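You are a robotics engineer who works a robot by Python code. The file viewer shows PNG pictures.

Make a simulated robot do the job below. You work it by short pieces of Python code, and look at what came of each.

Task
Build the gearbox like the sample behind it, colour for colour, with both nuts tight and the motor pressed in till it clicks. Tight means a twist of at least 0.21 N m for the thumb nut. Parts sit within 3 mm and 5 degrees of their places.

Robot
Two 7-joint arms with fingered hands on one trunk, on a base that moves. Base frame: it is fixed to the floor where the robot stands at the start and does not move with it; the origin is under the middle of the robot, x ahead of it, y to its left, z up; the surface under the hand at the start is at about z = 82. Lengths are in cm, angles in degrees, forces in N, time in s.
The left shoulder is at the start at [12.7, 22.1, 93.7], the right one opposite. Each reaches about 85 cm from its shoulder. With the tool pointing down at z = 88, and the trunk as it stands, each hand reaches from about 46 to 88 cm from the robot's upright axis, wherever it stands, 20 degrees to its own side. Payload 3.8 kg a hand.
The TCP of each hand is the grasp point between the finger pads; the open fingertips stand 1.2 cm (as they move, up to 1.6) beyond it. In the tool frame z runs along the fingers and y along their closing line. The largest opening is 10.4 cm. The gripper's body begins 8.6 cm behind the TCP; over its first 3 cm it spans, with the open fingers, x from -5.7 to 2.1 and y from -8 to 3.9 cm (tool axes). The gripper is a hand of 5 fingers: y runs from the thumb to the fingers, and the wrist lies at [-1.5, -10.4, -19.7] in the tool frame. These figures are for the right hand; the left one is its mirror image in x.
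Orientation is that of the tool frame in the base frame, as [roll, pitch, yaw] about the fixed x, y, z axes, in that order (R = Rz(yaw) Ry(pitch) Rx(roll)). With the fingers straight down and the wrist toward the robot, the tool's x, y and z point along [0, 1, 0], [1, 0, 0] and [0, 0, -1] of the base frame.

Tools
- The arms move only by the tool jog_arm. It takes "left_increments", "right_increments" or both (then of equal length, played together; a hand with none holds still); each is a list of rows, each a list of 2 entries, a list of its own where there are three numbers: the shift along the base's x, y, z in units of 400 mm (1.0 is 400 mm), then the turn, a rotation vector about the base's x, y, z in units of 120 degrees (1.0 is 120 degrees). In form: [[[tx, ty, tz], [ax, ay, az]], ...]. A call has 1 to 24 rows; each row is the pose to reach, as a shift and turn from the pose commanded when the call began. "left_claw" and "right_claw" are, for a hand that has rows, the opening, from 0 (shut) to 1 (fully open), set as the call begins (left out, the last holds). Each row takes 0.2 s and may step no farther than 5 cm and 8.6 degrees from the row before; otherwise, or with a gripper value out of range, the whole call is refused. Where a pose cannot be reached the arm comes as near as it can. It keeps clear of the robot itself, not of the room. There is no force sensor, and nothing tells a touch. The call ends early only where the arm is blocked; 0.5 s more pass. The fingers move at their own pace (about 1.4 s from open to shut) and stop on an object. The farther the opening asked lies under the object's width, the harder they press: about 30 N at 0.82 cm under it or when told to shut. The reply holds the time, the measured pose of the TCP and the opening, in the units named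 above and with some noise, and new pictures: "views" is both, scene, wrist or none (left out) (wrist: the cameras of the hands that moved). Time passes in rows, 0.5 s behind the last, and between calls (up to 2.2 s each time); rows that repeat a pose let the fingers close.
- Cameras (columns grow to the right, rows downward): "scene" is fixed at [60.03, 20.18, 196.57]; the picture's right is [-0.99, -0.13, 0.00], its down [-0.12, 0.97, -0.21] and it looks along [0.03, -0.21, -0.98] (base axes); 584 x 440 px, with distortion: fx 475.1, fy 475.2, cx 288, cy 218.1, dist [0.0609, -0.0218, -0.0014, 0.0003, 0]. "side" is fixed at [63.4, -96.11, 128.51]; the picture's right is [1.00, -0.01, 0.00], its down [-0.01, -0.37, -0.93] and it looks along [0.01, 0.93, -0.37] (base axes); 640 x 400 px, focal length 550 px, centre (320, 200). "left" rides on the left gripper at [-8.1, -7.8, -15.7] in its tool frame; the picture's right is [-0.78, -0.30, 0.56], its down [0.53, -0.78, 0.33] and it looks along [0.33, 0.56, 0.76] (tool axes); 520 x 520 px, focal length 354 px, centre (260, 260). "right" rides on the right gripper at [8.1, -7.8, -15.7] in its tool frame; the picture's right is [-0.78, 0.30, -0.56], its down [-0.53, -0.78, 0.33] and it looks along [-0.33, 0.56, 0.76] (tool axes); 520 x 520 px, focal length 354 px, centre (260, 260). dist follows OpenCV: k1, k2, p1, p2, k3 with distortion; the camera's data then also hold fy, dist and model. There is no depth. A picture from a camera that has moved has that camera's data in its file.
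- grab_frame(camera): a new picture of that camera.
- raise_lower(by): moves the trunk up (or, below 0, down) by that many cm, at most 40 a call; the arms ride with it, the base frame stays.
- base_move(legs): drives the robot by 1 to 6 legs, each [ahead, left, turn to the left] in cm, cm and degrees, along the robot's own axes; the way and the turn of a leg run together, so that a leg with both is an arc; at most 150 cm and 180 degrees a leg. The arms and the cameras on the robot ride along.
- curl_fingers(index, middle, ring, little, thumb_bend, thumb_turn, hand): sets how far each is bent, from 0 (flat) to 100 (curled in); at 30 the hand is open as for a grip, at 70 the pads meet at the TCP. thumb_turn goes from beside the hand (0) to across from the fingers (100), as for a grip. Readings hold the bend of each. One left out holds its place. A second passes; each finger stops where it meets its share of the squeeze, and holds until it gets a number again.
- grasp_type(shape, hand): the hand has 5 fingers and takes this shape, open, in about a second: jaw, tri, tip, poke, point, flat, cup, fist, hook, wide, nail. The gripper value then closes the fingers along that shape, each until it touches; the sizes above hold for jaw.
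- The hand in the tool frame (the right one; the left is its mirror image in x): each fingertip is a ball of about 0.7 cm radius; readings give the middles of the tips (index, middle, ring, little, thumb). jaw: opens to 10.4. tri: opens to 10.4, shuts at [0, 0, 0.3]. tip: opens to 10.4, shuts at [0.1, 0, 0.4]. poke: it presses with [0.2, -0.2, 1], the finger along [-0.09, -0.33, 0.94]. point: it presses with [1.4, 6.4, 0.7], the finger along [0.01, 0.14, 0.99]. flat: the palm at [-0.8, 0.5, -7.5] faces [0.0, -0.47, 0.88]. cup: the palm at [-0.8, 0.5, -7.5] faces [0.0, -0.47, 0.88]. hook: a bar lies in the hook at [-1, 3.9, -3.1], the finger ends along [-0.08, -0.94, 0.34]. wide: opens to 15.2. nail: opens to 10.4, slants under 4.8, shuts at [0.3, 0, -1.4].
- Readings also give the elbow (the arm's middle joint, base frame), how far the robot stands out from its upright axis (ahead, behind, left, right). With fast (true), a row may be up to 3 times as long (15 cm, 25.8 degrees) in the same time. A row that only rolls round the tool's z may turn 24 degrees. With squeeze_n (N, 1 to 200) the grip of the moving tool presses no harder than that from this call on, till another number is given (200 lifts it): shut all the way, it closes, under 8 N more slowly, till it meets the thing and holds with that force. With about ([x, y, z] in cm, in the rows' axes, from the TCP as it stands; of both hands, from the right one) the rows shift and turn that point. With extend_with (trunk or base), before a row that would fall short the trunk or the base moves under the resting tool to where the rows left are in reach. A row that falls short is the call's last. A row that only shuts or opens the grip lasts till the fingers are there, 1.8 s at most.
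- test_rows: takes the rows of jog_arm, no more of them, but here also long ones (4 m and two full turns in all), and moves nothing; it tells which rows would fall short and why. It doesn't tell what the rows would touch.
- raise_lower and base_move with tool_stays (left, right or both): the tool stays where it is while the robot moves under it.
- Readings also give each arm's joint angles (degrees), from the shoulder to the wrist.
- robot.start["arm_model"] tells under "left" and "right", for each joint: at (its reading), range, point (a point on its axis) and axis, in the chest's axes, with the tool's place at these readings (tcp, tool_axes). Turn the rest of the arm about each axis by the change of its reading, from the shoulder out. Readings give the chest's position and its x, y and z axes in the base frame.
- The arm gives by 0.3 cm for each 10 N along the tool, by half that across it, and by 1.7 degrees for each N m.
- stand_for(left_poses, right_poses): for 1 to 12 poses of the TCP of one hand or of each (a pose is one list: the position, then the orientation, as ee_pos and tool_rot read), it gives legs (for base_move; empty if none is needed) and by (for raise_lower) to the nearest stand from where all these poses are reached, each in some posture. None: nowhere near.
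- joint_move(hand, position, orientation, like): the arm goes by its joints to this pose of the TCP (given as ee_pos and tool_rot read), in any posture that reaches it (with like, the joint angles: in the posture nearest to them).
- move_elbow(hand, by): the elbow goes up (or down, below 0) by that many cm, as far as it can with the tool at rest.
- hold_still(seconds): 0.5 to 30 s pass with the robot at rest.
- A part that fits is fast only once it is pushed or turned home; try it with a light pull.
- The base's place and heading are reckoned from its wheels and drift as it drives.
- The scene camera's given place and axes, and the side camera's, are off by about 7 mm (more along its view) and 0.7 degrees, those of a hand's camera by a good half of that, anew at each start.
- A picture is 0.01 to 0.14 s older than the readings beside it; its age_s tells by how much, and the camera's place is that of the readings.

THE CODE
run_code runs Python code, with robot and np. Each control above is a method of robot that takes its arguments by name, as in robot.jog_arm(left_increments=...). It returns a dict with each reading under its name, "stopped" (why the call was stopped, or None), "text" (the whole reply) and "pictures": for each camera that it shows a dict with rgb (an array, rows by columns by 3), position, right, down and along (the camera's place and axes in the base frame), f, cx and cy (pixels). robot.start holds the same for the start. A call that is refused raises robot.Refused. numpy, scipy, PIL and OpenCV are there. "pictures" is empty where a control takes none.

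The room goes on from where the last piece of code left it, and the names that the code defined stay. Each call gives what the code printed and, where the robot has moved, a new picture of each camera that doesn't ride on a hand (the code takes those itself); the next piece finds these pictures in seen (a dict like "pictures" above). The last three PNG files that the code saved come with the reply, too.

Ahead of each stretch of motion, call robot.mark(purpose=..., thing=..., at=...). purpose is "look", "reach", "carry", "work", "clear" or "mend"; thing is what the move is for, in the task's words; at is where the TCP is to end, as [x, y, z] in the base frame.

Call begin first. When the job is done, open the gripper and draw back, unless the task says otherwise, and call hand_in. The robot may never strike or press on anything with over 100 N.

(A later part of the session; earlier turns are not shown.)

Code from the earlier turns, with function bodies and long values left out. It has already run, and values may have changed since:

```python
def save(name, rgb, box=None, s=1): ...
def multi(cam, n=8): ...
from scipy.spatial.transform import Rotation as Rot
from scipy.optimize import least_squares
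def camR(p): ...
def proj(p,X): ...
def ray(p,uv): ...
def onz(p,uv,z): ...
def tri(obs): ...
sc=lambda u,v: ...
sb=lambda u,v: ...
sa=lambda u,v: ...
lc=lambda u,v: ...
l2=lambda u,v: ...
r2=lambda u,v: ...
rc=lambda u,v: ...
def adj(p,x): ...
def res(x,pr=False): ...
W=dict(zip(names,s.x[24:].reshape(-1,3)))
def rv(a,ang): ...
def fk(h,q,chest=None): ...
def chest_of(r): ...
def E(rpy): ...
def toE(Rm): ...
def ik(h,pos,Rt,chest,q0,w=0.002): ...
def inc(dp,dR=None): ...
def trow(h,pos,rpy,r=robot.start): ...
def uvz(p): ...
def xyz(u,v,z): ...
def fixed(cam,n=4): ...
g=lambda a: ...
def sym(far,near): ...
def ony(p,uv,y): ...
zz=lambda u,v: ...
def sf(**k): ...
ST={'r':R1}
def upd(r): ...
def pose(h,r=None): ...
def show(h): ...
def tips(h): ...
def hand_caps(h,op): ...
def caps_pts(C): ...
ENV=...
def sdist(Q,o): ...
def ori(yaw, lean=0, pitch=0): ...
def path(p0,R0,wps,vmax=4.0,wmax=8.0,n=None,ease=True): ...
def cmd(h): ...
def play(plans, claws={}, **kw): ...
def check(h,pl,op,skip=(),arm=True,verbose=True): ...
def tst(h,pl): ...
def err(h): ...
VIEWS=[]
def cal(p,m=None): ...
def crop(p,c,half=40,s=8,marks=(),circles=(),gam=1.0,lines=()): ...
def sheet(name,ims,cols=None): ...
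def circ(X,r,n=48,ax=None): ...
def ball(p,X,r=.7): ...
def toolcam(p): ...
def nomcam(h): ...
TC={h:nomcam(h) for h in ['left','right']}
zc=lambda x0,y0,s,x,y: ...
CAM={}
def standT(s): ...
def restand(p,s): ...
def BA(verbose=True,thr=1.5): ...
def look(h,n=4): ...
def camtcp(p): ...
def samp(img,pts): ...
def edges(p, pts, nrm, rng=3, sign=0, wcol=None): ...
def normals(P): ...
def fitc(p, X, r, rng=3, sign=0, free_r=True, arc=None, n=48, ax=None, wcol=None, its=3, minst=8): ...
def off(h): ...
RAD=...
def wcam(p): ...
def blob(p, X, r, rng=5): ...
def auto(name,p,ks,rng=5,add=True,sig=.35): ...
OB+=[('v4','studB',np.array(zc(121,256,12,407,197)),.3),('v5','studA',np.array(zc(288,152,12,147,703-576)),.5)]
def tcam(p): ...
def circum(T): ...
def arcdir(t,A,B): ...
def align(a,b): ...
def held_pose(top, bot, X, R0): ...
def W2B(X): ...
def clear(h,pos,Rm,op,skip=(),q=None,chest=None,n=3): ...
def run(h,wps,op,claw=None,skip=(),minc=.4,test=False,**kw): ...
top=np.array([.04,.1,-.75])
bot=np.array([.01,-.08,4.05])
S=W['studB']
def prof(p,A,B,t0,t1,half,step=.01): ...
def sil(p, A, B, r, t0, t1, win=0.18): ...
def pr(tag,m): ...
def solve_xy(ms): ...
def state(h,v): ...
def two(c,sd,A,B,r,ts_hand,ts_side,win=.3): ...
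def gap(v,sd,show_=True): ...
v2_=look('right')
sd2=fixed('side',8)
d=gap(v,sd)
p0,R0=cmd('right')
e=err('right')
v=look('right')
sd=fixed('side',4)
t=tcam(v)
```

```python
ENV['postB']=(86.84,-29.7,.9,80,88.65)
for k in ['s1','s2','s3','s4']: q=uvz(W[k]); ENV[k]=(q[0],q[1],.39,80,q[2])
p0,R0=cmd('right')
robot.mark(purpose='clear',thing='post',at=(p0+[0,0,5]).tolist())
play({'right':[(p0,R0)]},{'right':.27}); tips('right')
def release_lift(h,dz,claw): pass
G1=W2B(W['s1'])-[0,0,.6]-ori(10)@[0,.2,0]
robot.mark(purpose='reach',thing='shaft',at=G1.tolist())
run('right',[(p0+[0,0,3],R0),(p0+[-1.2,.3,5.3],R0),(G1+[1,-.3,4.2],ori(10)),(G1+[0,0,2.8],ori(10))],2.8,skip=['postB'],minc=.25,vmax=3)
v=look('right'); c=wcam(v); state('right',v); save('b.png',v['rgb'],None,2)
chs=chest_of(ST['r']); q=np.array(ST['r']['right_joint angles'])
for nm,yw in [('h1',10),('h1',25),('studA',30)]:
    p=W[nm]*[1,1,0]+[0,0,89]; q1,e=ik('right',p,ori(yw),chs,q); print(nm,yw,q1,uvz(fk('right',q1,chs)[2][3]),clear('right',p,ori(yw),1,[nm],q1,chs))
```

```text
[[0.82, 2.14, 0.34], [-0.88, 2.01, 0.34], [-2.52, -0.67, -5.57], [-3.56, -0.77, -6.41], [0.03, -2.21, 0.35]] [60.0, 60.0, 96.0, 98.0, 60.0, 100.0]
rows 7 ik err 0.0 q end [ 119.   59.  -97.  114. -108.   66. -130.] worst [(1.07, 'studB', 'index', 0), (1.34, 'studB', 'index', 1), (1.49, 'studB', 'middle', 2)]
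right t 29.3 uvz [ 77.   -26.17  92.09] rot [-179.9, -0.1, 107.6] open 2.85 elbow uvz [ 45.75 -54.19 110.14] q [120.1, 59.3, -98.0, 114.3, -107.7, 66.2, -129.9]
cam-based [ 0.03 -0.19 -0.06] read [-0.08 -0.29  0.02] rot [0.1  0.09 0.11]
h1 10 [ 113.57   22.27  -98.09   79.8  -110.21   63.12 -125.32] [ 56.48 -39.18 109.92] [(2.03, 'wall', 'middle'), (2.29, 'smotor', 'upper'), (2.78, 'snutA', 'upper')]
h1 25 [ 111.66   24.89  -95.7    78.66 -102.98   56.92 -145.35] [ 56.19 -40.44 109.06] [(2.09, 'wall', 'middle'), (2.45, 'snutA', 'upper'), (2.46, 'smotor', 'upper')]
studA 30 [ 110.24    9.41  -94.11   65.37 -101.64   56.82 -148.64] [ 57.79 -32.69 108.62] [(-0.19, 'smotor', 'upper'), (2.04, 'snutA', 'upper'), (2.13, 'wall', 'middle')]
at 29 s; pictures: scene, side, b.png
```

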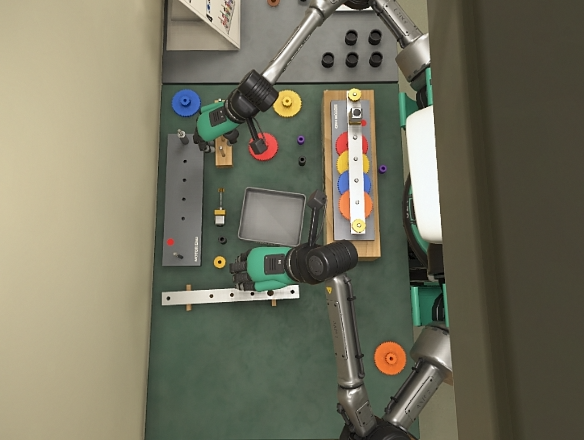

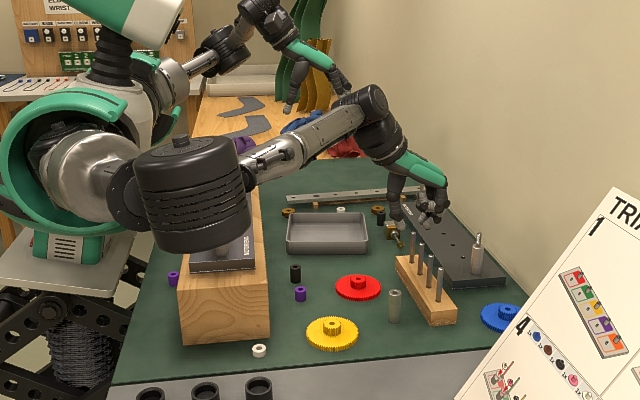

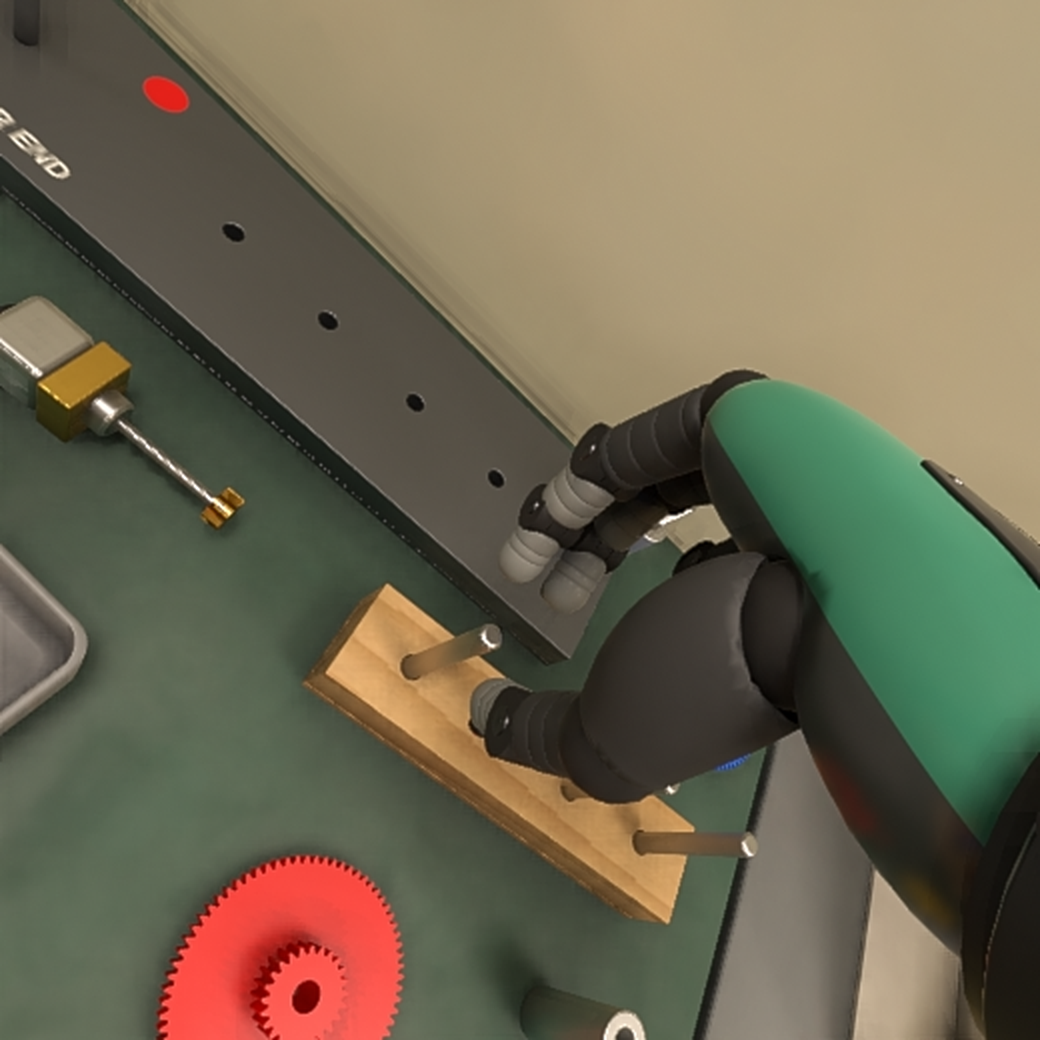

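```python
ims,_=auto('v6',v,['h1','h2','h3','h4','dot','red'],rng=6,sig=.25)
def rodtop(c,X,r=.39,rng=3):
    # the far half of the outline at a rod's top, then the top's middle
    X=np.array(X,float); f=fitc(c,X-[0,0,.1],r,rng=rng,free_r=False,arc=(arcdir(c,X-[0,0,3],X),105),minst=3); f['X']=f['X']+[0,0,.1]; f['uv']=proj(c,f['X'])[0]; return f
for k,uv in [('s1',(490,636)),('s4',(748,845))]:
    f=rodtop(c,onz(c,r2(*uv),W[k][2])); print(k,uvz(f['X']-W[k]),f['rms']); ims.append(crop(c,f['uv'],14,6,[f['uv']],[f['pts']],.6)); OB.append(('v6',k,f['uv'],.35))
sheet('a.png',ims,8)
BA()
for k in ['h1','h2','h3','h4','s1','s2','s3','s4','red','studB']: print(k,uvz(W[k]),end='; ')
r=upd(robot.move_elbow(hand='right',by=9)); show('right'); print(r['text'][-200:])
```

```text
h1 [ 0.06 -0.08] 0.39 0.11 48 | h2 [ 0.07 -0.09] 0.4 0.12 48 | h3 [ 0.08 -0.09] 0.39 0.11 48 | h4 [ 0.06 -0.09] 0.39 0.14 48 | dot [ 0.05 -0.07] 0.83 0.08 48 | red [ 0.04 -0.14] 0.41 0.05 48 | 
s1 [ 0.15 -0.15  0.  ] 0.1284022414669281
s4 [ 0.2  -0.29  0.  ] 0.19011694086812525
cost 45.6 mounts {'left': array([-0.12,  0.1 ,  0.24, -0.02, -0.23,  0.06]), 'right': array([-0.43,  0.33, -0.56,  0.38, -0.14, -0.26])} {1: array([-0.06,  0.05,  0.06])}
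scene [-0.28  0.36  0.32  1.08  0.24 -0.46] []
side [ 0.46 -0.35  0.59 -0.43  0.39 -0.01] []
left [-0.02  0.02  0.03  0.03  0.    0.  ] []
right [ 0.    0.01 -0.03 -0.04  0.02 -0.01] []
v0 [-0.   -0.02 -0.03 -0.02  0.01  0.01] []
v1 [ 0.05  0.02 -0.01  0.01 -0.03  0.02] []
v2 [ 0.02 -0.02  0.04 -0.03 -0.02  0.  ] []
v3 [-0.06 -0.01  0.   -0.    0.09 -0.02] []
v4 [-0.01  0.01  0.07  0.01  0.01  0.04] []
v5 [ 0.03 -0.04 -0.03 -0.05 -0.02 -0.  ] []
v6 [-0.02  0.03 -0.05  0.09 -0.03 -0.03] []
tips [[-0.3, 0.8], [0.7, -0.4], [-3.7, -0.0], [-0.3, 0.9], [-0.9, -0.5], [0.9, 0.2], [0.5, 0.0], [0.7, 0.5]]
h1 [ 86.9  -10.08  83.88]; h2 [ 86.88 -14.88  83.88]; h3 [ 86.85 -19.67  83.88]; h4 [ 86.82 -24.47  83.88]; s1 [ 77.28 -25.76  89.96]; s2 [ 77.36 -29.75  89.96]; s3 [ 77.46 -33.75  89.95]; s4 [ 77.63 -37.74  89.95]; red [ 67.59 -28.67  83.86]; studB [ 86.85 -29.66  90.89]; right t 30.8 uvz [ 77.02 -26.17  92.12] rot [-179.8, -0.1, 107.6] open 2.85 elbow uvz [ 44.32 -52.08 118.32] q [149.2, 51.1, -132.3, 114.1, -97.2, 49.9, -125.7]
 y, heading: [21.6, -5.81, 7.8]
stands out: [62.4, 38.5, 49.9, 51.3]
chest position: [25.73, -5.53, 106.98]
chest axes: [[0.9607, 0.1289, -0.2459], [-0.1329, 0.9911, 0.0002], [0.2437, 0.0325, 0.9693]]
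at 31 s; pictures: scene, side, a.png
```

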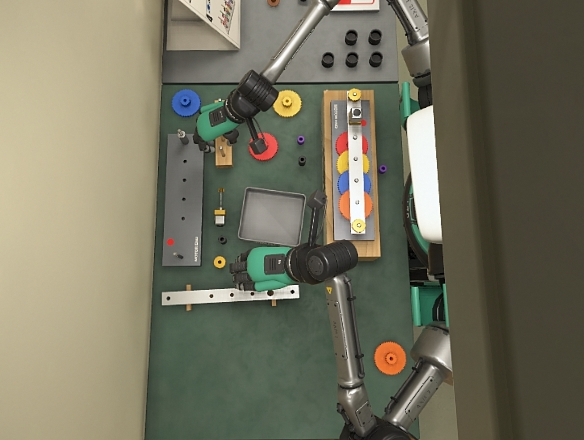

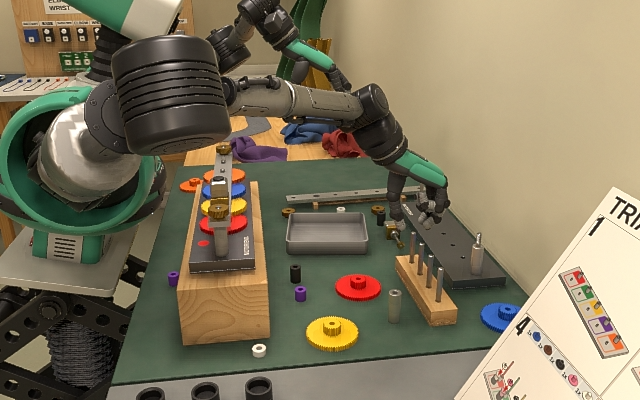

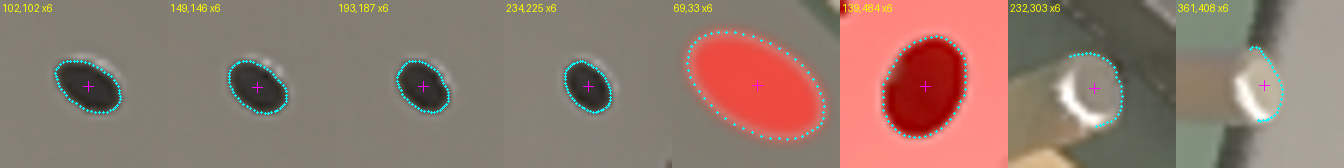

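```python
RAD.update({k:.395 for k in ['h1','h2','h3','h4']}); RAD['dot']=.83
def locate(v,ks,extra=(),rng=4,verbose=True):
    # true camera from mapped features; gives the camera and the tool's pose in the map
    c=wcam(v); obs=list(extra)
    for k in ks:
        X=W[k] if 'dot' in k else blob(c,W[k],RAD[k],rng)
        f=fitc(c,X,RAD[k],rng=rng if 'dot' in k else 1.5,sign=0 if 'dot' in k else 1,minst=3)
        if f['rms']<.3 and f['n']>36 and abs(f['r']-RAD[k])<.06: obs.append((W[k],f['uv']))
        elif verbose: print('skip',k,round(f['r'],2),round(f['rms'],2),f['n'])
    def fn(x):
        q=adj(c,x); return np.r_[np.ravel([(proj(q,X)[0]-uv)/.2 for X,uv in obs]),x[:3]/.1,np.degrees(x[3:])/.1]
    s=least_squares(fn,np.zeros(6),loss='soft_l1',f_scale=2); q=adj(c,s.x)
    t=cal(TC[v['h']]); Rm=camR(q).T@camR(t); p=q['position']-Rm@t['position']
    v['true']=(p,Rm)
    if verbose: print('located',uvz(p),'true-cmd',uvz(p-v['cmd'][0]),'rot',uvz(Rot.from_matrix(Rm@v['cmd'][1].T).as_rotvec(degrees=True)),'res',np.round(np.abs(s.fun[:-6]).max()*.2,2) if obs else None)
    return q,p,Rm
locate(VIEWS[-1],['h1','h2','h3','h4','dot'])
v=look('right'); c,p_,R_=locate(v,['h1','h2','h3','h4','dot'])
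f=rodtop(c,W['s1']); print(uvz(f['X']))
rel=f['X']-[0,0,.6]-R_@[0,.2,0]-p_; p0,R0=cmd('right'); print(uvz(rel))
play({'right':path(p0,R0,[(p0+rel+[0,0,1.2],R0),(p0+rel,R0)],vmax=1.3)})
v=look('right'); locate(v,['h1','h2','h3','h4','dot'])
play({'right':[cmd('right')]},{'right':0.0},squeeze_n=15)
show('right'); tips('right')
v=look('right'); c,p_,R_=locate(v,['h1','h2','h3','h4','dot']); X=f['X']; sd=fixed('side')
sheet('a.png',[crop(c,proj(c,X)[0]+[-15,5],50,7,[proj(c,X)[0]],[],.7),crop(sd,proj(sd,X)[0],35,10,[],[],.8)])
```

```text
located [ 77.06 -25.91  91.99] true-cmd [-0.02 -0.02 -0.08] rot [0.13 0.09 0.16] res 0.04
located [ 77.07 -25.91  92.01] true-cmd [-0.   -0.02 -0.06] rot [0.16 0.18 0.15] res 0.03
[ 77.32 -25.79  89.96]
[ 0.05  0.08 -2.65]
located [ 77.12 -25.8   89.37] true-cmd [-0.01  0.   -0.05] rot [0.03 0.11 0.07] res 0.08
right t 33.3 uvz [ 77.17 -25.99  89.3 ] rot [-179.8, -0.1, 107.6] open 0.04 elbow uvz [ 45.13 -53.08 116.1 ] q [140.3, 53.4, -126.9, 114.4, -104.3, 51.2, -123.5]
[[0.8, 0.34, 0.23], [-0.97, 0.22, 0.22], [-2.45, -0.72, -5.76], [-3.67, -0.79, -6.42], [0.12, -0.05, -0.04]] [71.0, 72.0, 96.0, 98.0, 73.0, 100.0]
located [ 77.14 -25.81  89.36] true-cmd [ 0.01 -0.   -0.06] rot [0.04 0.14 0.07] res 0.04
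at 34 s; pictures: scene, side, a.png
```

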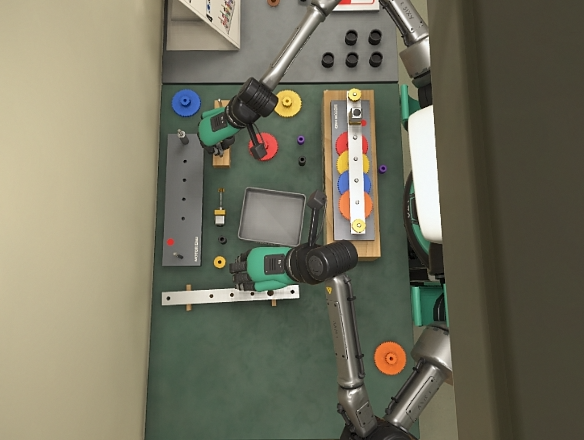

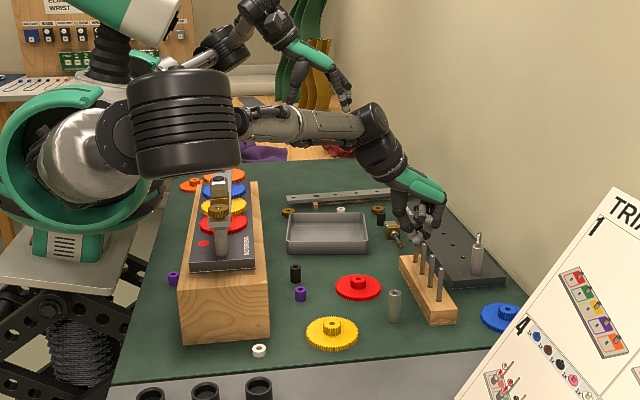

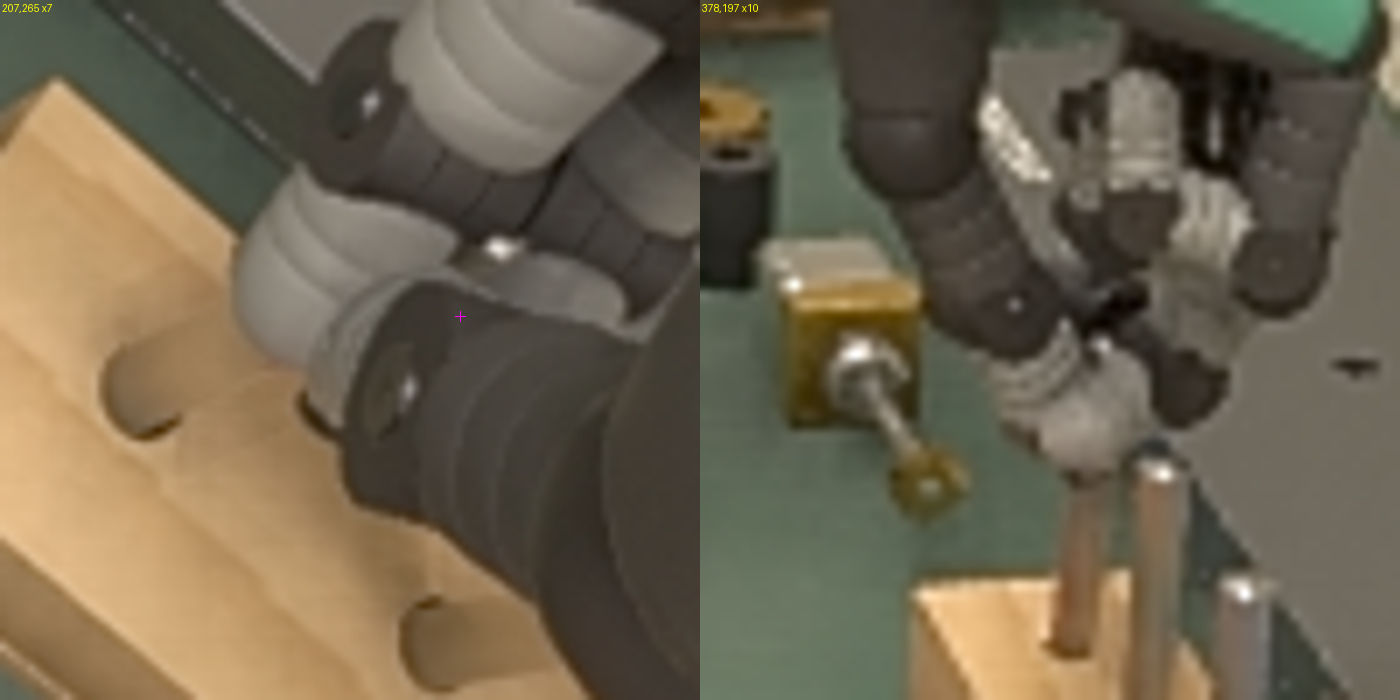

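```python
p0,R0=cmd('right')
robot.mark(purpose='mend',thing='shaft',at=(p0+[0,0,2.8]).tolist())
play({'right':[(p0,R0)]},{'right':.27}); tips('right')
play({'right':path(p0,R0,[(p0+[0,0,2.8],R0)],vmax=2)})
r=upd(robot.grasp_type(shape='tip',hand='right')); show('right'); tips('right')
v=look('right'); c,p_,R_=locate(v,['h1','h2','h3','dot']); sd=fixed('side'); scn=fixed('scene')
save('b.png',v['rgb'],None,2)
sheet('a.png',[crop(sd,(425,240),(70,90),5,[proj(sd,W[k])[0] for k in ['s1','s2','s3','s4']],[],.8),crop(scn,(222,130),(35,45),10,[proj(scn,W[k])[0] for k in ['s1','s2','s3','s4']],[],.8)])
```

```text
[[0.79, 2.48, 0.39], [-0.86, 2.5, 0.36], [-2.45, -0.68, -5.61], [-3.69, -0.79, -6.22], [0.03, -2.2, 0.31]] [56.0, 56.0, 95.0, 96.0, 59.0, 100.0]
right t 36.9 uvz [ 76.99 -25.93  92.14] rot [-179.8, -0.1, 107.6] open 9.84 elbow uvz [ 45.04 -53.08 116.17] q [140.5, 54.7, -122.2, 113.8, -100.9, 55.4, -126.8]
[[0.13, 5.89, 0.14], [-0.96, -0.29, -4.32], [-2.45, -0.68, -5.61], [-3.69, -0.79, -6.22], [-0.01, -5.97, 0.18]] [30.0, 90.0, 95.0, 96.0, 34.0, 98.0]
located [ 77.12 -25.83  92.14] true-cmd [-0.01 -0.03 -0.08] rot [0.11 0.14 0.13] res 0.03
at 38 s; pictures: scene, side, b.png, a.png
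```

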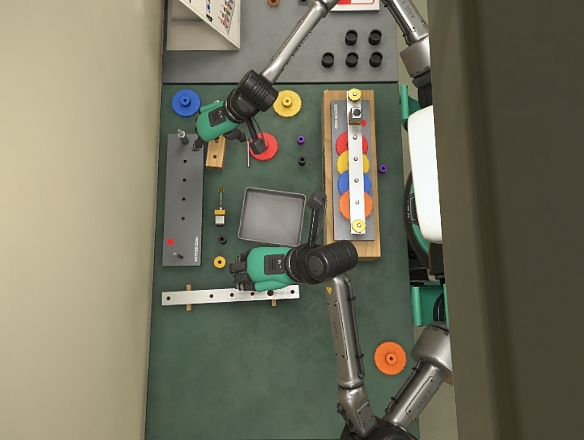

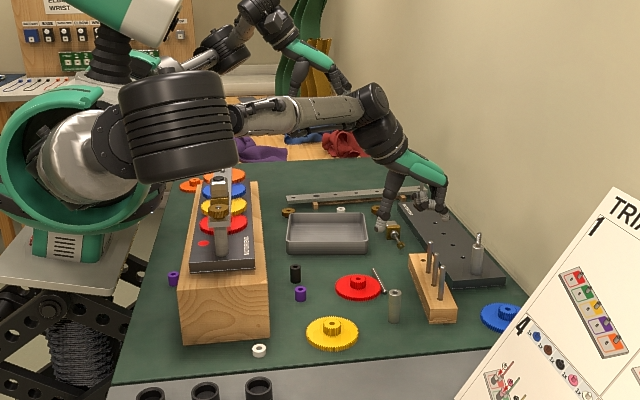

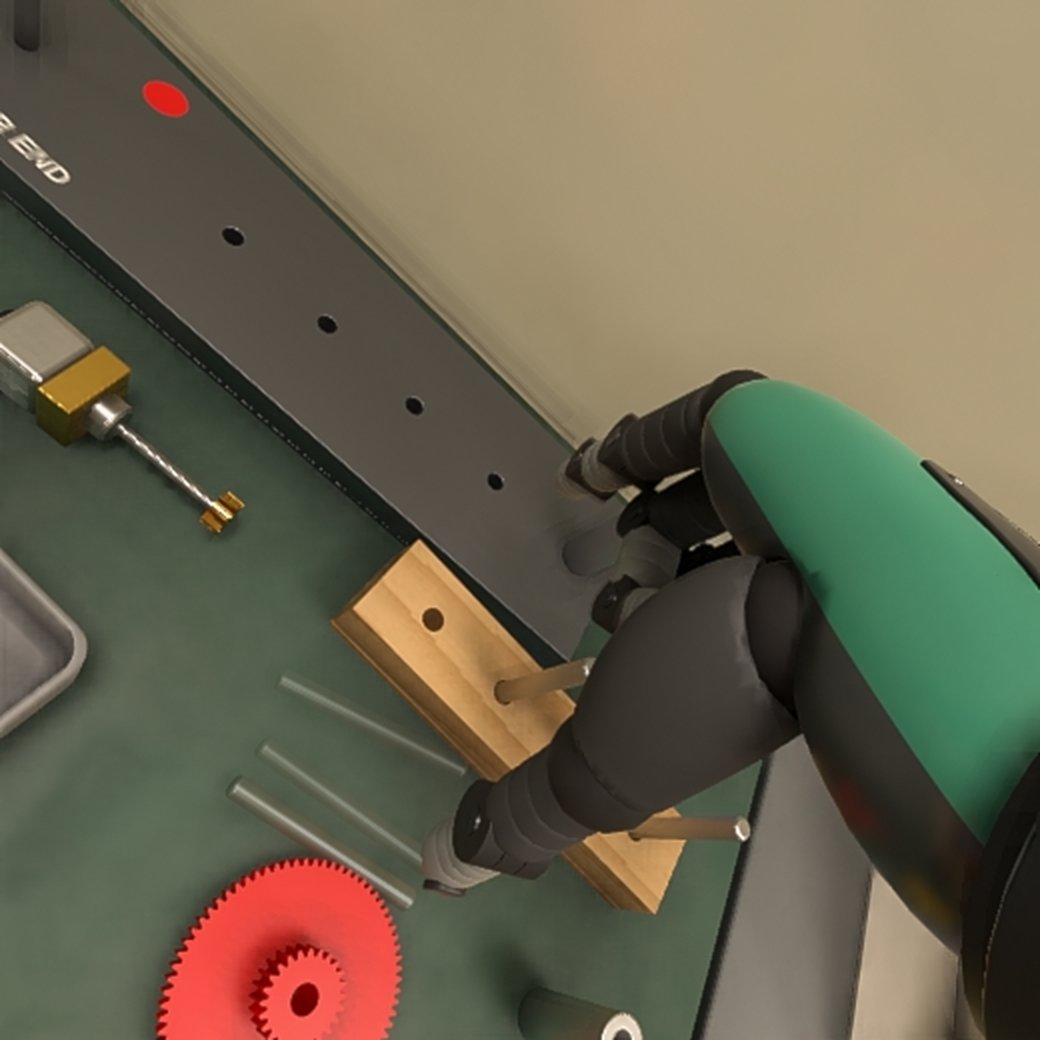

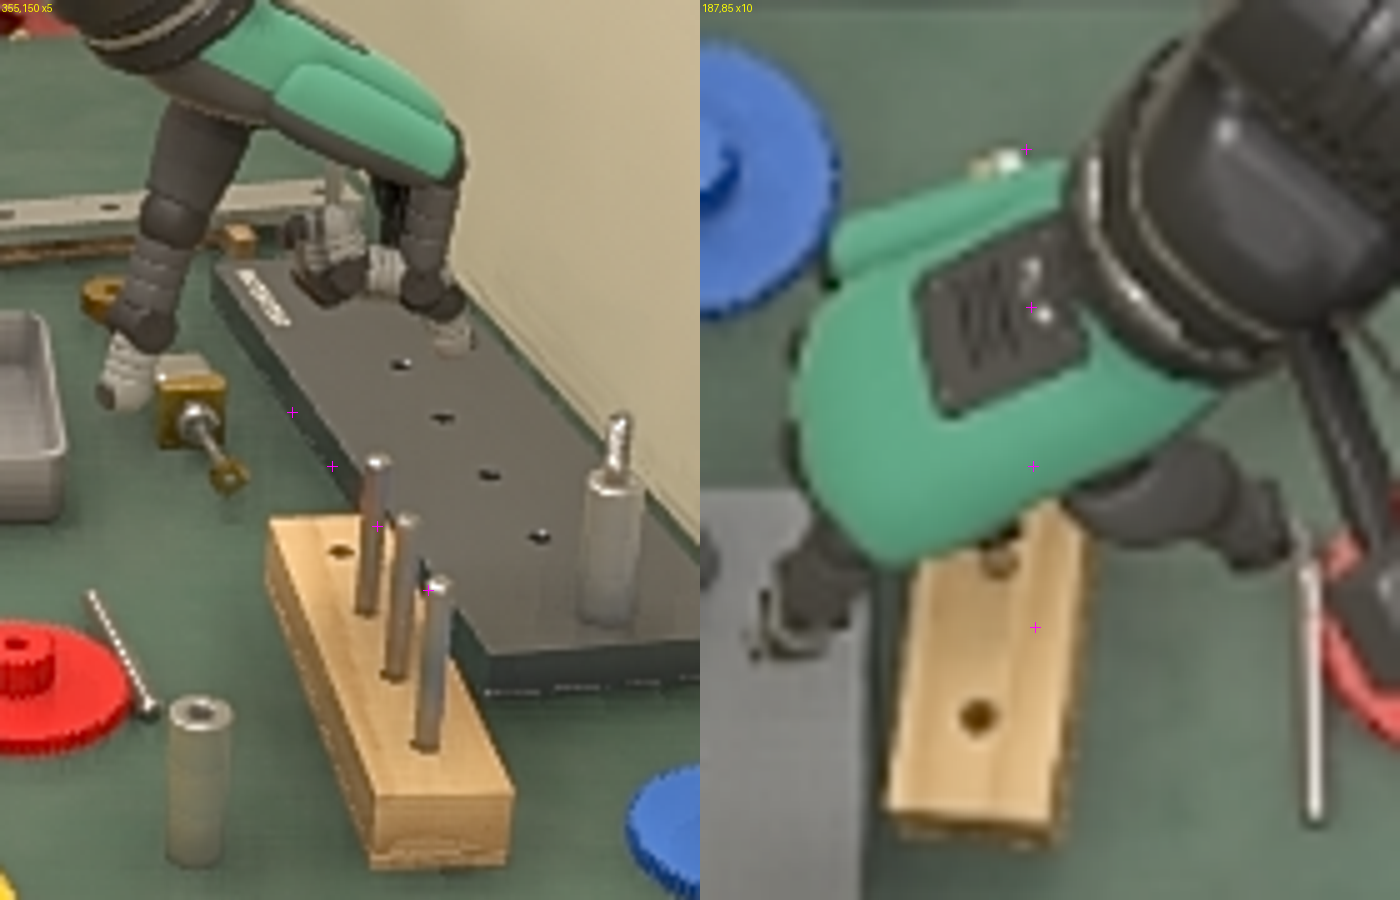

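```python
v=look('right'); c,p_,R_=locate(v,['h1','h2','h3','h4','dot']); sd=fixed('side'); scn=fixed('scene')
zs=lambda x,y:zc(355,150,5,x,y)
for k,uv,hv in [('s2',zs(378,459),r2(586,668)),('s3',zs(408,519),None),('s4',zs(440,582),r2(742,828))]:
    X=onz(sd,uv,89.96); print(k,uvz(X), uvz(onz(c,hv,89.96)) if hv else '')
    W[k+'n']=X if hv is None else onz(c,hv,89.96)
f=rodtop(c,W['s4n']); W['s4n']=f['X']; print(uvz(f['X']))
print('holder holes',[uvz(onz(c,r2(*uv),84.5)) for uv in [(433,619),(505,691)]])
sheet('a.png',[crop(c,(180,420),90,4,[],[],.7),crop(sd,(385,280),45,8,[],[],.8)])
```

```text
located [ 77.12 -25.83  92.13] true-cmd [-0.01 -0.03 -0.09] rot [0.12 0.15 0.13] res 0.06
s2 [ 78.94 -29.45  89.96] [ 78.78 -29.11  89.96]
s3 [ 78.51 -33.48  89.96] 
s4 [ 78.11 -37.35  89.96] [ 78.08 -37.27  89.96]
[ 78.13 -37.38  89.96]
holder holes [array([ 79.41, -25.38,  84.5 ]), array([ 79.03, -29.37,  84.5 ])]
at 38 s; pictures: a.png
```

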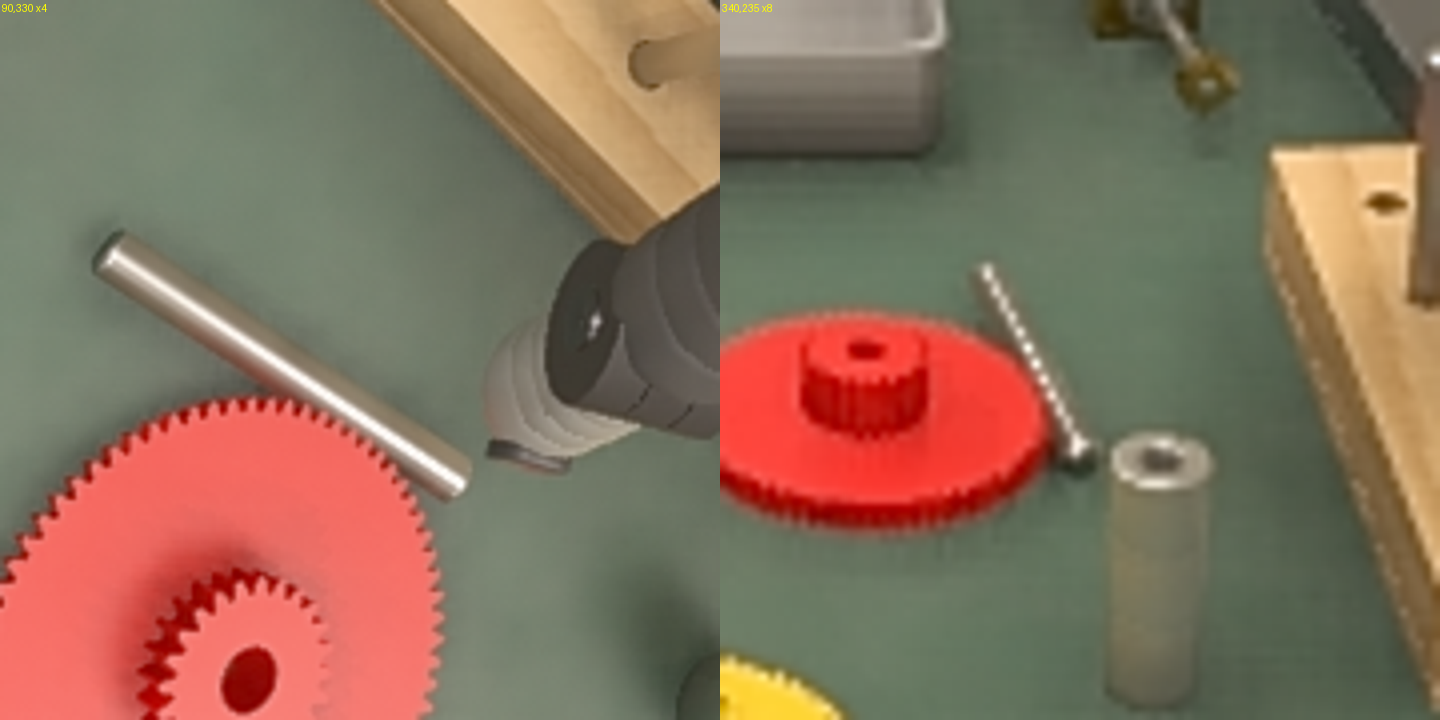

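```python
LA=onz(c,zc(90,330,4,106,251),82.27); LB=onz(c,zc(90,330,4,461,481),82.27); print(uvz(LA),uvz(LB),np.linalg.norm(LA-LB)); m=sil(c,LA,LB,.38,.1,.4); pr('lying',m)
W['s2n']=xyz(78.97,-29.4,89.96); W['s3n']=xyz(78.55,-33.4,89.96)
ENV.pop('s1'); ENV['holder']=(75.5,81.8,-40,-23,80,84.6); ENV['lying']=(71.2,72.2,-31,-22.5,80,82.7)
for k in ['s2','s3','s4']: q=uvz(W[k+'n']); ENV[k]=(q[0],q[1],.39,80,q[2])
SHAPE={'right':'tip','left':'jaw'}
_hc=hand_caps
def hand_caps(h,op):
    C=_hc(h,op); s=1 if h=='right' else -1; a=op/2
    ch_=lambda L:[(np.array(L[i][:3])*[s,1,1],np.array(L[i+1][:3])*[s,1,1],L[i][3],L[i+1][3]) for i in range(len(L)-1)]
    if SHAPE[h] in('tip','nail'):
        C['middle']=ch_([(-.96,-.3,-4.3,.72),(-1,.2,-2.6,.85),(-1,3.1,-3.1,.95),(-1,2.7,-9,1.15),(-1.5,-6,-14,1.8)])
        C['index']=ch_([(.13,a+.7,.35,.72),(.3,1.6+.8*a,-1,.8),(.7,2.6+.4*a,-3.6,.9),(1.2,1.7,-8.8,1.2),(.3,-6,-14,1.8)])
    return C
robot.mark(purpose='reach',thing='shaft',at=(W['s2n']-[0,0,.6]).tolist())
p0,R0=cmd('right'); G=W['s2n']+[0,0,2.0]-R0@[.06,0,0]
run('right',[(G,R0)],[9,7,5,3],claw=.22,n=4,minc=.3); tips('right')
v=look('right'); c,p_,R_=locate(v,['h1','h2','h3','h4','dot']); sd=fixed('side')
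f=rodtop(c,W['s2n']); print(uvz(f['X']),f['rms'])
ms=two(c,sd,f['X'],f['X']-[0,0,5],.38,[(.1,.3)],[(.1,.5),(.5,.9)],.2)
for m in ms: pr('',m)
sheet('a.png',[crop(c,f['uv']+[0,0],50,7,[f['uv']],[f['pts']],.7),crop(sd,proj(sd,f['X'])[0],35,10,[proj(sd,f['X'])[0]],[],.8)])
```

```text
[ 71.32 -23.43  82.27] [ 71.58 -30.95  82.27] 7.522099023482294
lying d -0.033 r 0.369 n [0.99 0.03] st [27. 13.]
rows 4 ik err 0.0 q end [ 140.   57. -123.  110.  -99.   54. -134.] worst [(1.73, 's2', 'index', 3), (2.47, 's2', 'index', 2), (3.41, 's2', 'index', 1)]
right t 38.8 uvz [ 79.11 -29.47  91.81] rot [-179.8, -0.1, 107.7] open 2.91 elbow uvz [ 44.28 -54.04 115.13] q [139.0, 57.7, -122.2, 109.2, -98.8, 53.9, -134.9]
[[0.04, 2.06, 0.43], [-0.98, -0.49, -4.65], [-2.45, -0.68, -5.61], [-3.69, -0.79, -6.22], [-0.13, -2.23, 0.26]] [59.0, 93.0, 95.0, 96.0, 60.0, 100.0]
located [ 79.06 -29.44  91.9 ] true-cmd [ 0.08  0.02 -0.06] rot [0.11 0.19 0.1 ] res 0.09
[ 78.98 -29.4   89.96] 0.24767189552389843
 d 0.010 r 0.410 n [-0.57 -0.82] st [91. 38.]
 d -0.040 r 0.398 n [ 0.93 -0.36] st [40. 16.]
 d 0.000 r 0.370 n [ 0.93 -0.36] st [109. 113.]
at 39 s; pictures: scene, side, a.png
```

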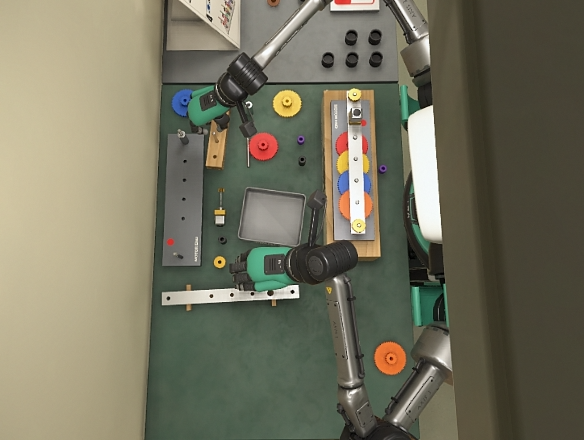

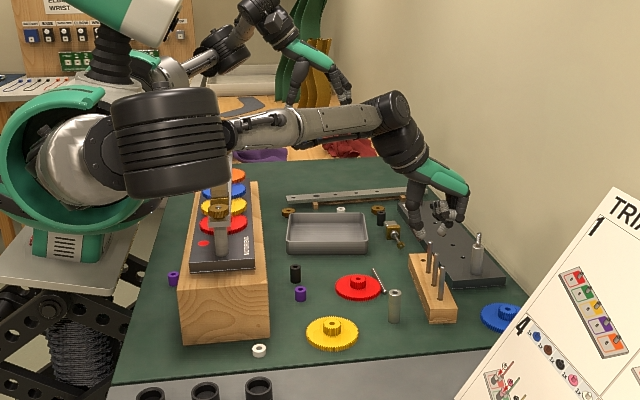

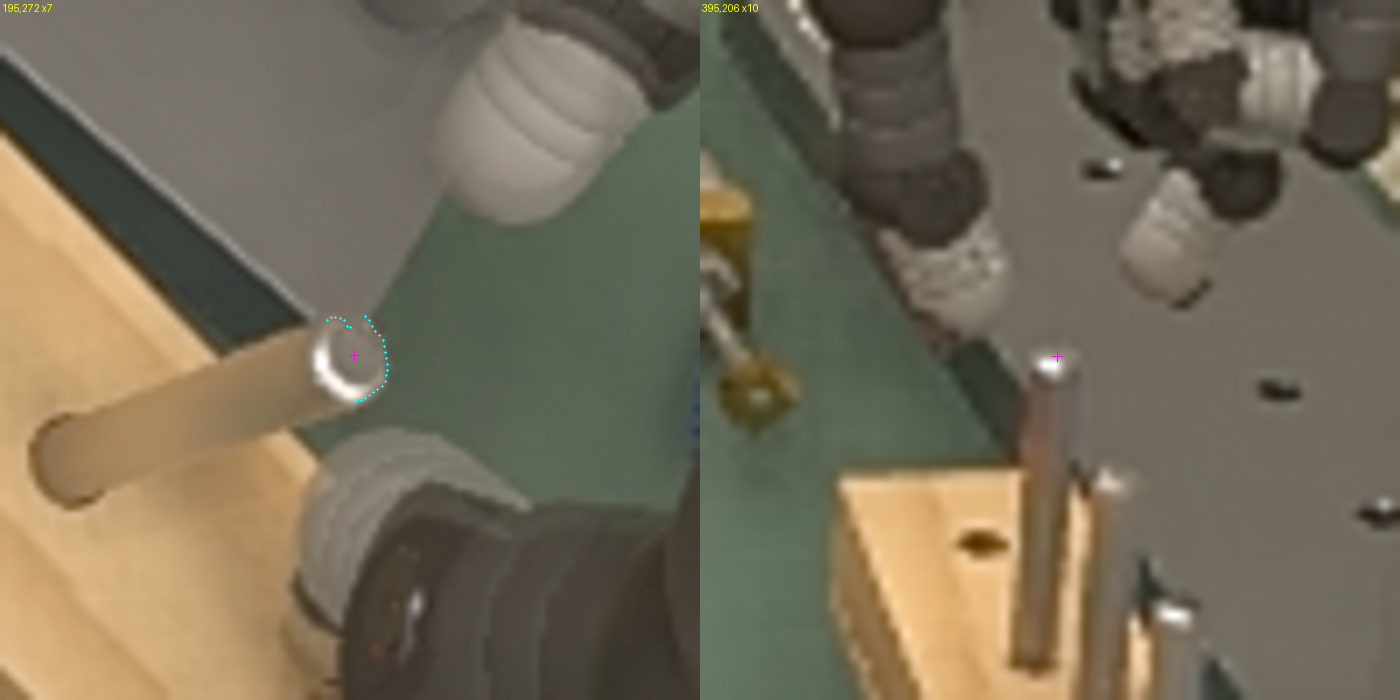

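```python
X=f['X']; W['s2n']=X
p0,R0=cmd('right'); bias=np.array(xyz(0.02,0,-.06))
G=X-[0,0,.6]-R0@[.03,-.03,0]-bias
play({'right':path(p0,R0,[(G+[0,0,1.2],R0),(G,R0)],vmax=1.3)})
v=look('right'); c,p_,R_=locate(v,['h1','h2','h3','h4','dot']); f=rodtop(c,X); print('shaft in tool',R_.T@(f['X']-p_))
play({'right':[cmd('right')]},{'right':0.0},squeeze_n=12)
show('right'); tips('right')
v=look('right'); c,p_,R_=locate(v,['h1','h2','h3','h4','dot']); sd=fixed('side')
sheet('a.png',[crop(c,proj(c,X)[0]+[-15,5],50,7,[proj(c,X)[0],proj(c,X-[0,0,5.4])[0]],[],.7),crop(sd,proj(sd,X)[0]+[0,10],35,10,[],[],.8)])
```

```text
numpy/_core/fromnumeric.py:3860: RuntimeWarning: Mean of empty slice.
  return _methods._mean(a, axis=axis, dtype=dtype,
numpy/_core/_methods.py:144: RuntimeWarning: invalid value encountered in scalar divide
  ret = ret.dtype.type(ret / rcount)
skip dot 0.83 nan 0
located [ 79.03 -29.24  89.33] true-cmd [ 0.04  0.18 -0.09] rot [0.12 0.12 0.12] res 0.1
shaft in tool [-0.16 -0.1  -0.63]
right t 41.4 uvz [ 79.13 -29.36  89.32] rot [-179.8, -0.1, 107.6] open 0.23 elbow uvz [ 44.42 -54.17 114.25] q [136.3, 57.6, -123.2, 110.0, -102.6, 51.7, -132.3]
[[0.19, 0.85, 0.36], [-0.79, -0.37, -5.14], [-2.5, -0.7, -6.05], [-3.6, -0.64, -6.61], [-0.05, -1.04, 0.31]] [68.0, 96.0, 98.0, 100.0, 68.0, 100.0]
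skip dot 0.83 nan 0
located [ 79.03 -29.22  89.37] true-cmd [ 0.04  0.2  -0.05] rot [0.15 0.1  0.11] res 0.1
at 41 s; pictures: scene, side, a.png
```

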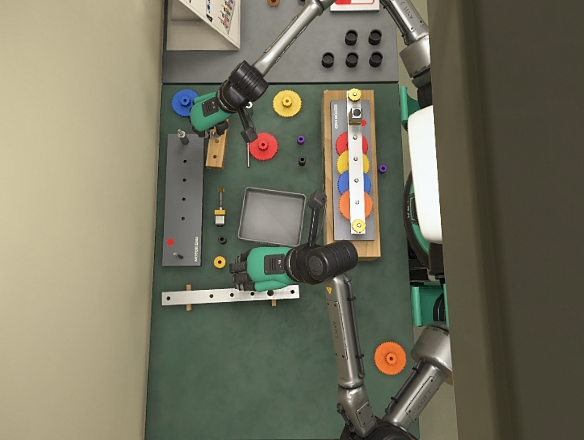

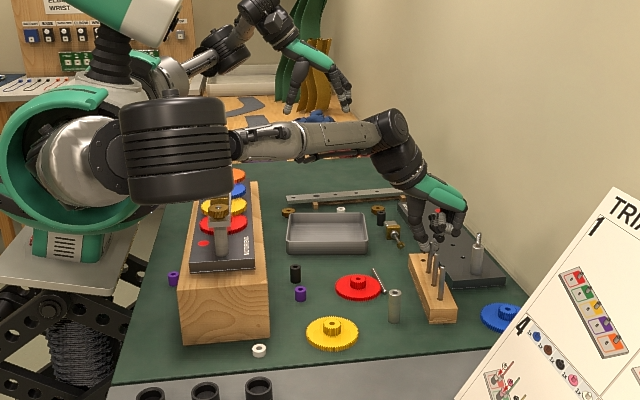

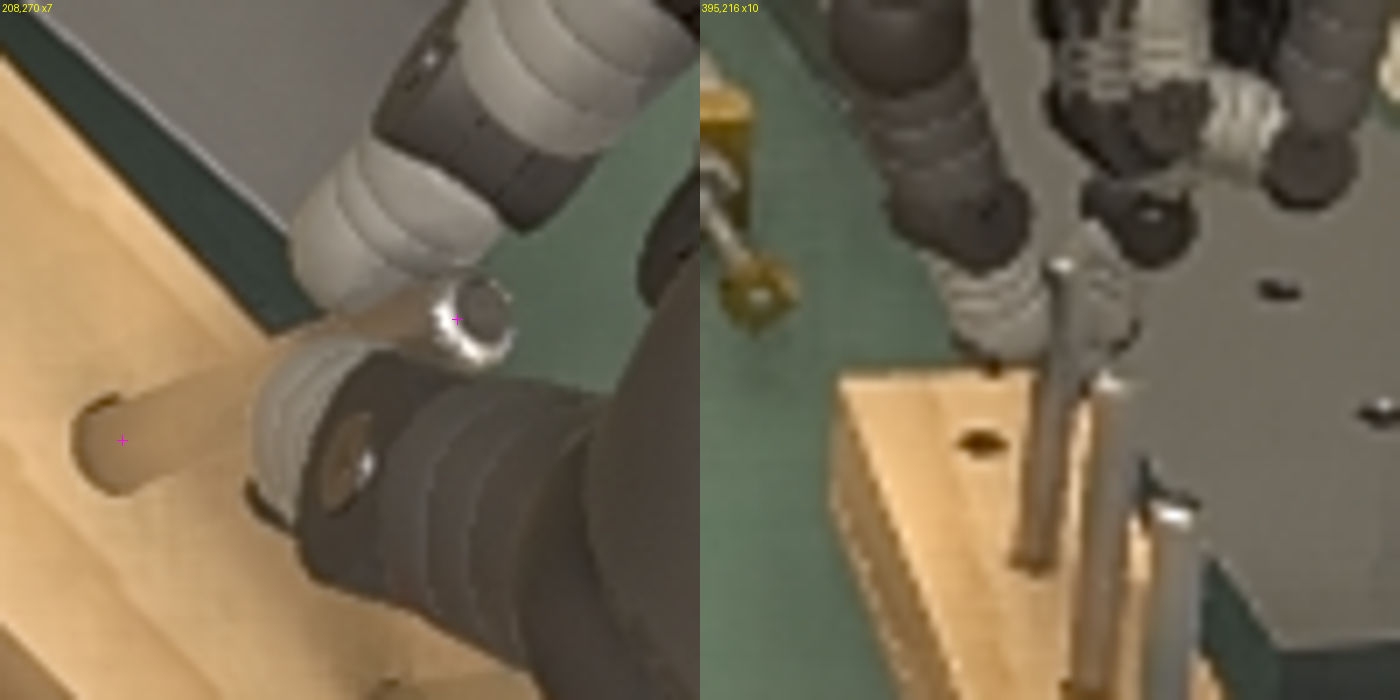

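```python
import warnings; warnings.filterwarnings('ignore')
t=tcam(v); print('top in tool',onz(t,zc(208,270,7,478,316),-.6))
robot.mark(purpose='mend',thing='shaft',at=G.tolist())
play({'right':[cmd('right')]},{'right':0.13}); tips('right')
v=look('right'); c,p_,R_=locate(v,['h1','h2','h3','h4']); f=rodtop(c,X); e=R_.T@(f['X']-p_); print('shaft in tool',e,uvz(f['X']))
p0,R0=cmd('right'); d=R0@[e[0]-.06,e[1]+.08,0]
play({'right':[(p0+d,R0)]})
v=look('right'); c,p_,R_=locate(v,['h1','h2','h3','h4']); f=rodtop(c,f['X']); e=R_.T@(f['X']-p_); print('shaft in tool',e); tips('right')
sheet('a.png',[crop(c,f['uv']+[-15,5],50,7,[f['uv']],[f['pts']],.7)])
```

```text
top in tool [-0.32  0.04 -0.6 ]
[[0.04, 1.31, 0.33], [-0.84, -0.35, -4.77], [-2.41, -0.71, -5.55], [-3.58, -0.78, -6.09], [0.06, -1.43, 0.28]] [64.0, 94.0, 96.0, 97.0, 65.0, 100.0]
located [ 79.03 -29.22  89.38] true-cmd [ 0.04  0.2  -0.04] rot [0.15 0.1  0.11] res 0.09
shaft in tool [-0.08 -0.2  -0.58] [ 78.85 -29.34  89.96]
located [ 78.97 -29.43  89.3 ] true-cmd [ 0.08  0.15 -0.12] rot [0.19 0.11 0.12] res 0.08
shaft in tool [ 0.03 -0.02 -0.66]
[[0.04, 1.31, 0.33], [-0.8, -0.4, -4.65], [-2.41, -0.71, -5.55], [-3.58, -0.78, -6.09], [0.06, -1.43, 0.28]] [64.0, 93.0, 95.0, 96.0, 65.0, 100.0]
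at 43 s; pictures: scene, side, a.png
```

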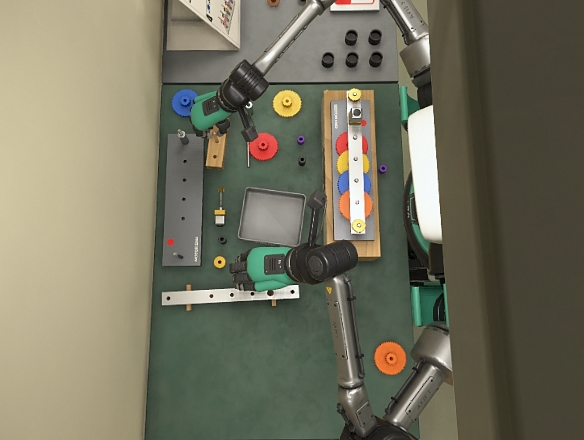

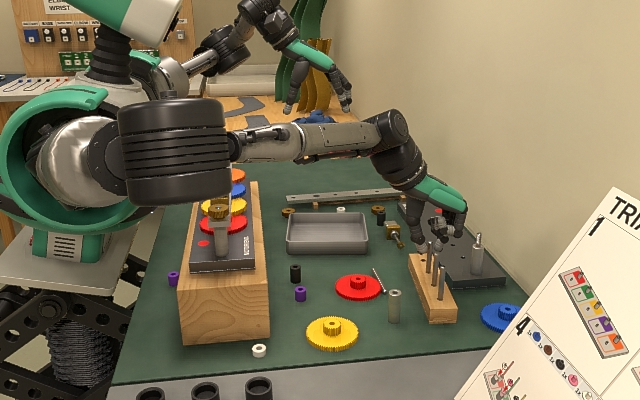

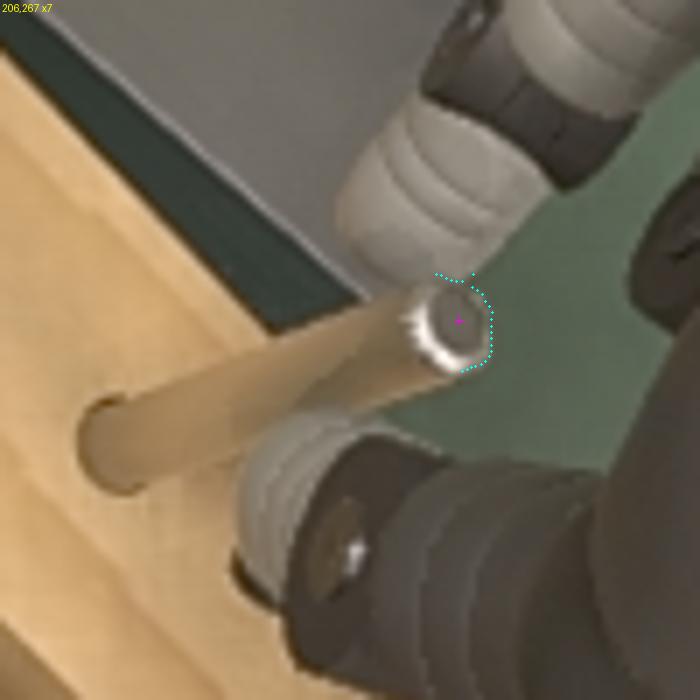

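```python
robot.mark(purpose='reach',thing='shaft',at=cmd('right')[0].tolist())
X=f['X']
play({'right':[cmd('right')]},{'right':0.0},squeeze_n=15); tips('right')
v=look('right'); c,p_,R_=locate(v,['h1','h2','h3','h4']); f=rodtop(c,X); e=R_.T@(f['X']-p_); print('shaft in tool',e)
sheet('a.png',[crop(c,f['uv']+[-15,5],50,7,[f['uv'],proj(c,X)[0]],[f['pts']],.7)])
```

```text
[[0.26, 0.67, 0.43], [-0.9, -0.38, -5.05], [-2.53, -0.73, -5.79], [-3.58, -0.74, -6.37], [-0.03, -1.0, 0.22]] [69.0, 95.0, 97.0, 98.0, 68.0, 100.0]
located [ 78.98 -29.43  89.31] true-cmd [ 0.09  0.15 -0.11] rot [0.17 0.11 0.12] res 0.06
shaft in tool [ 0.09 -0.1  -0.65]
at 44 s; pictures: scene, side, a.png
```

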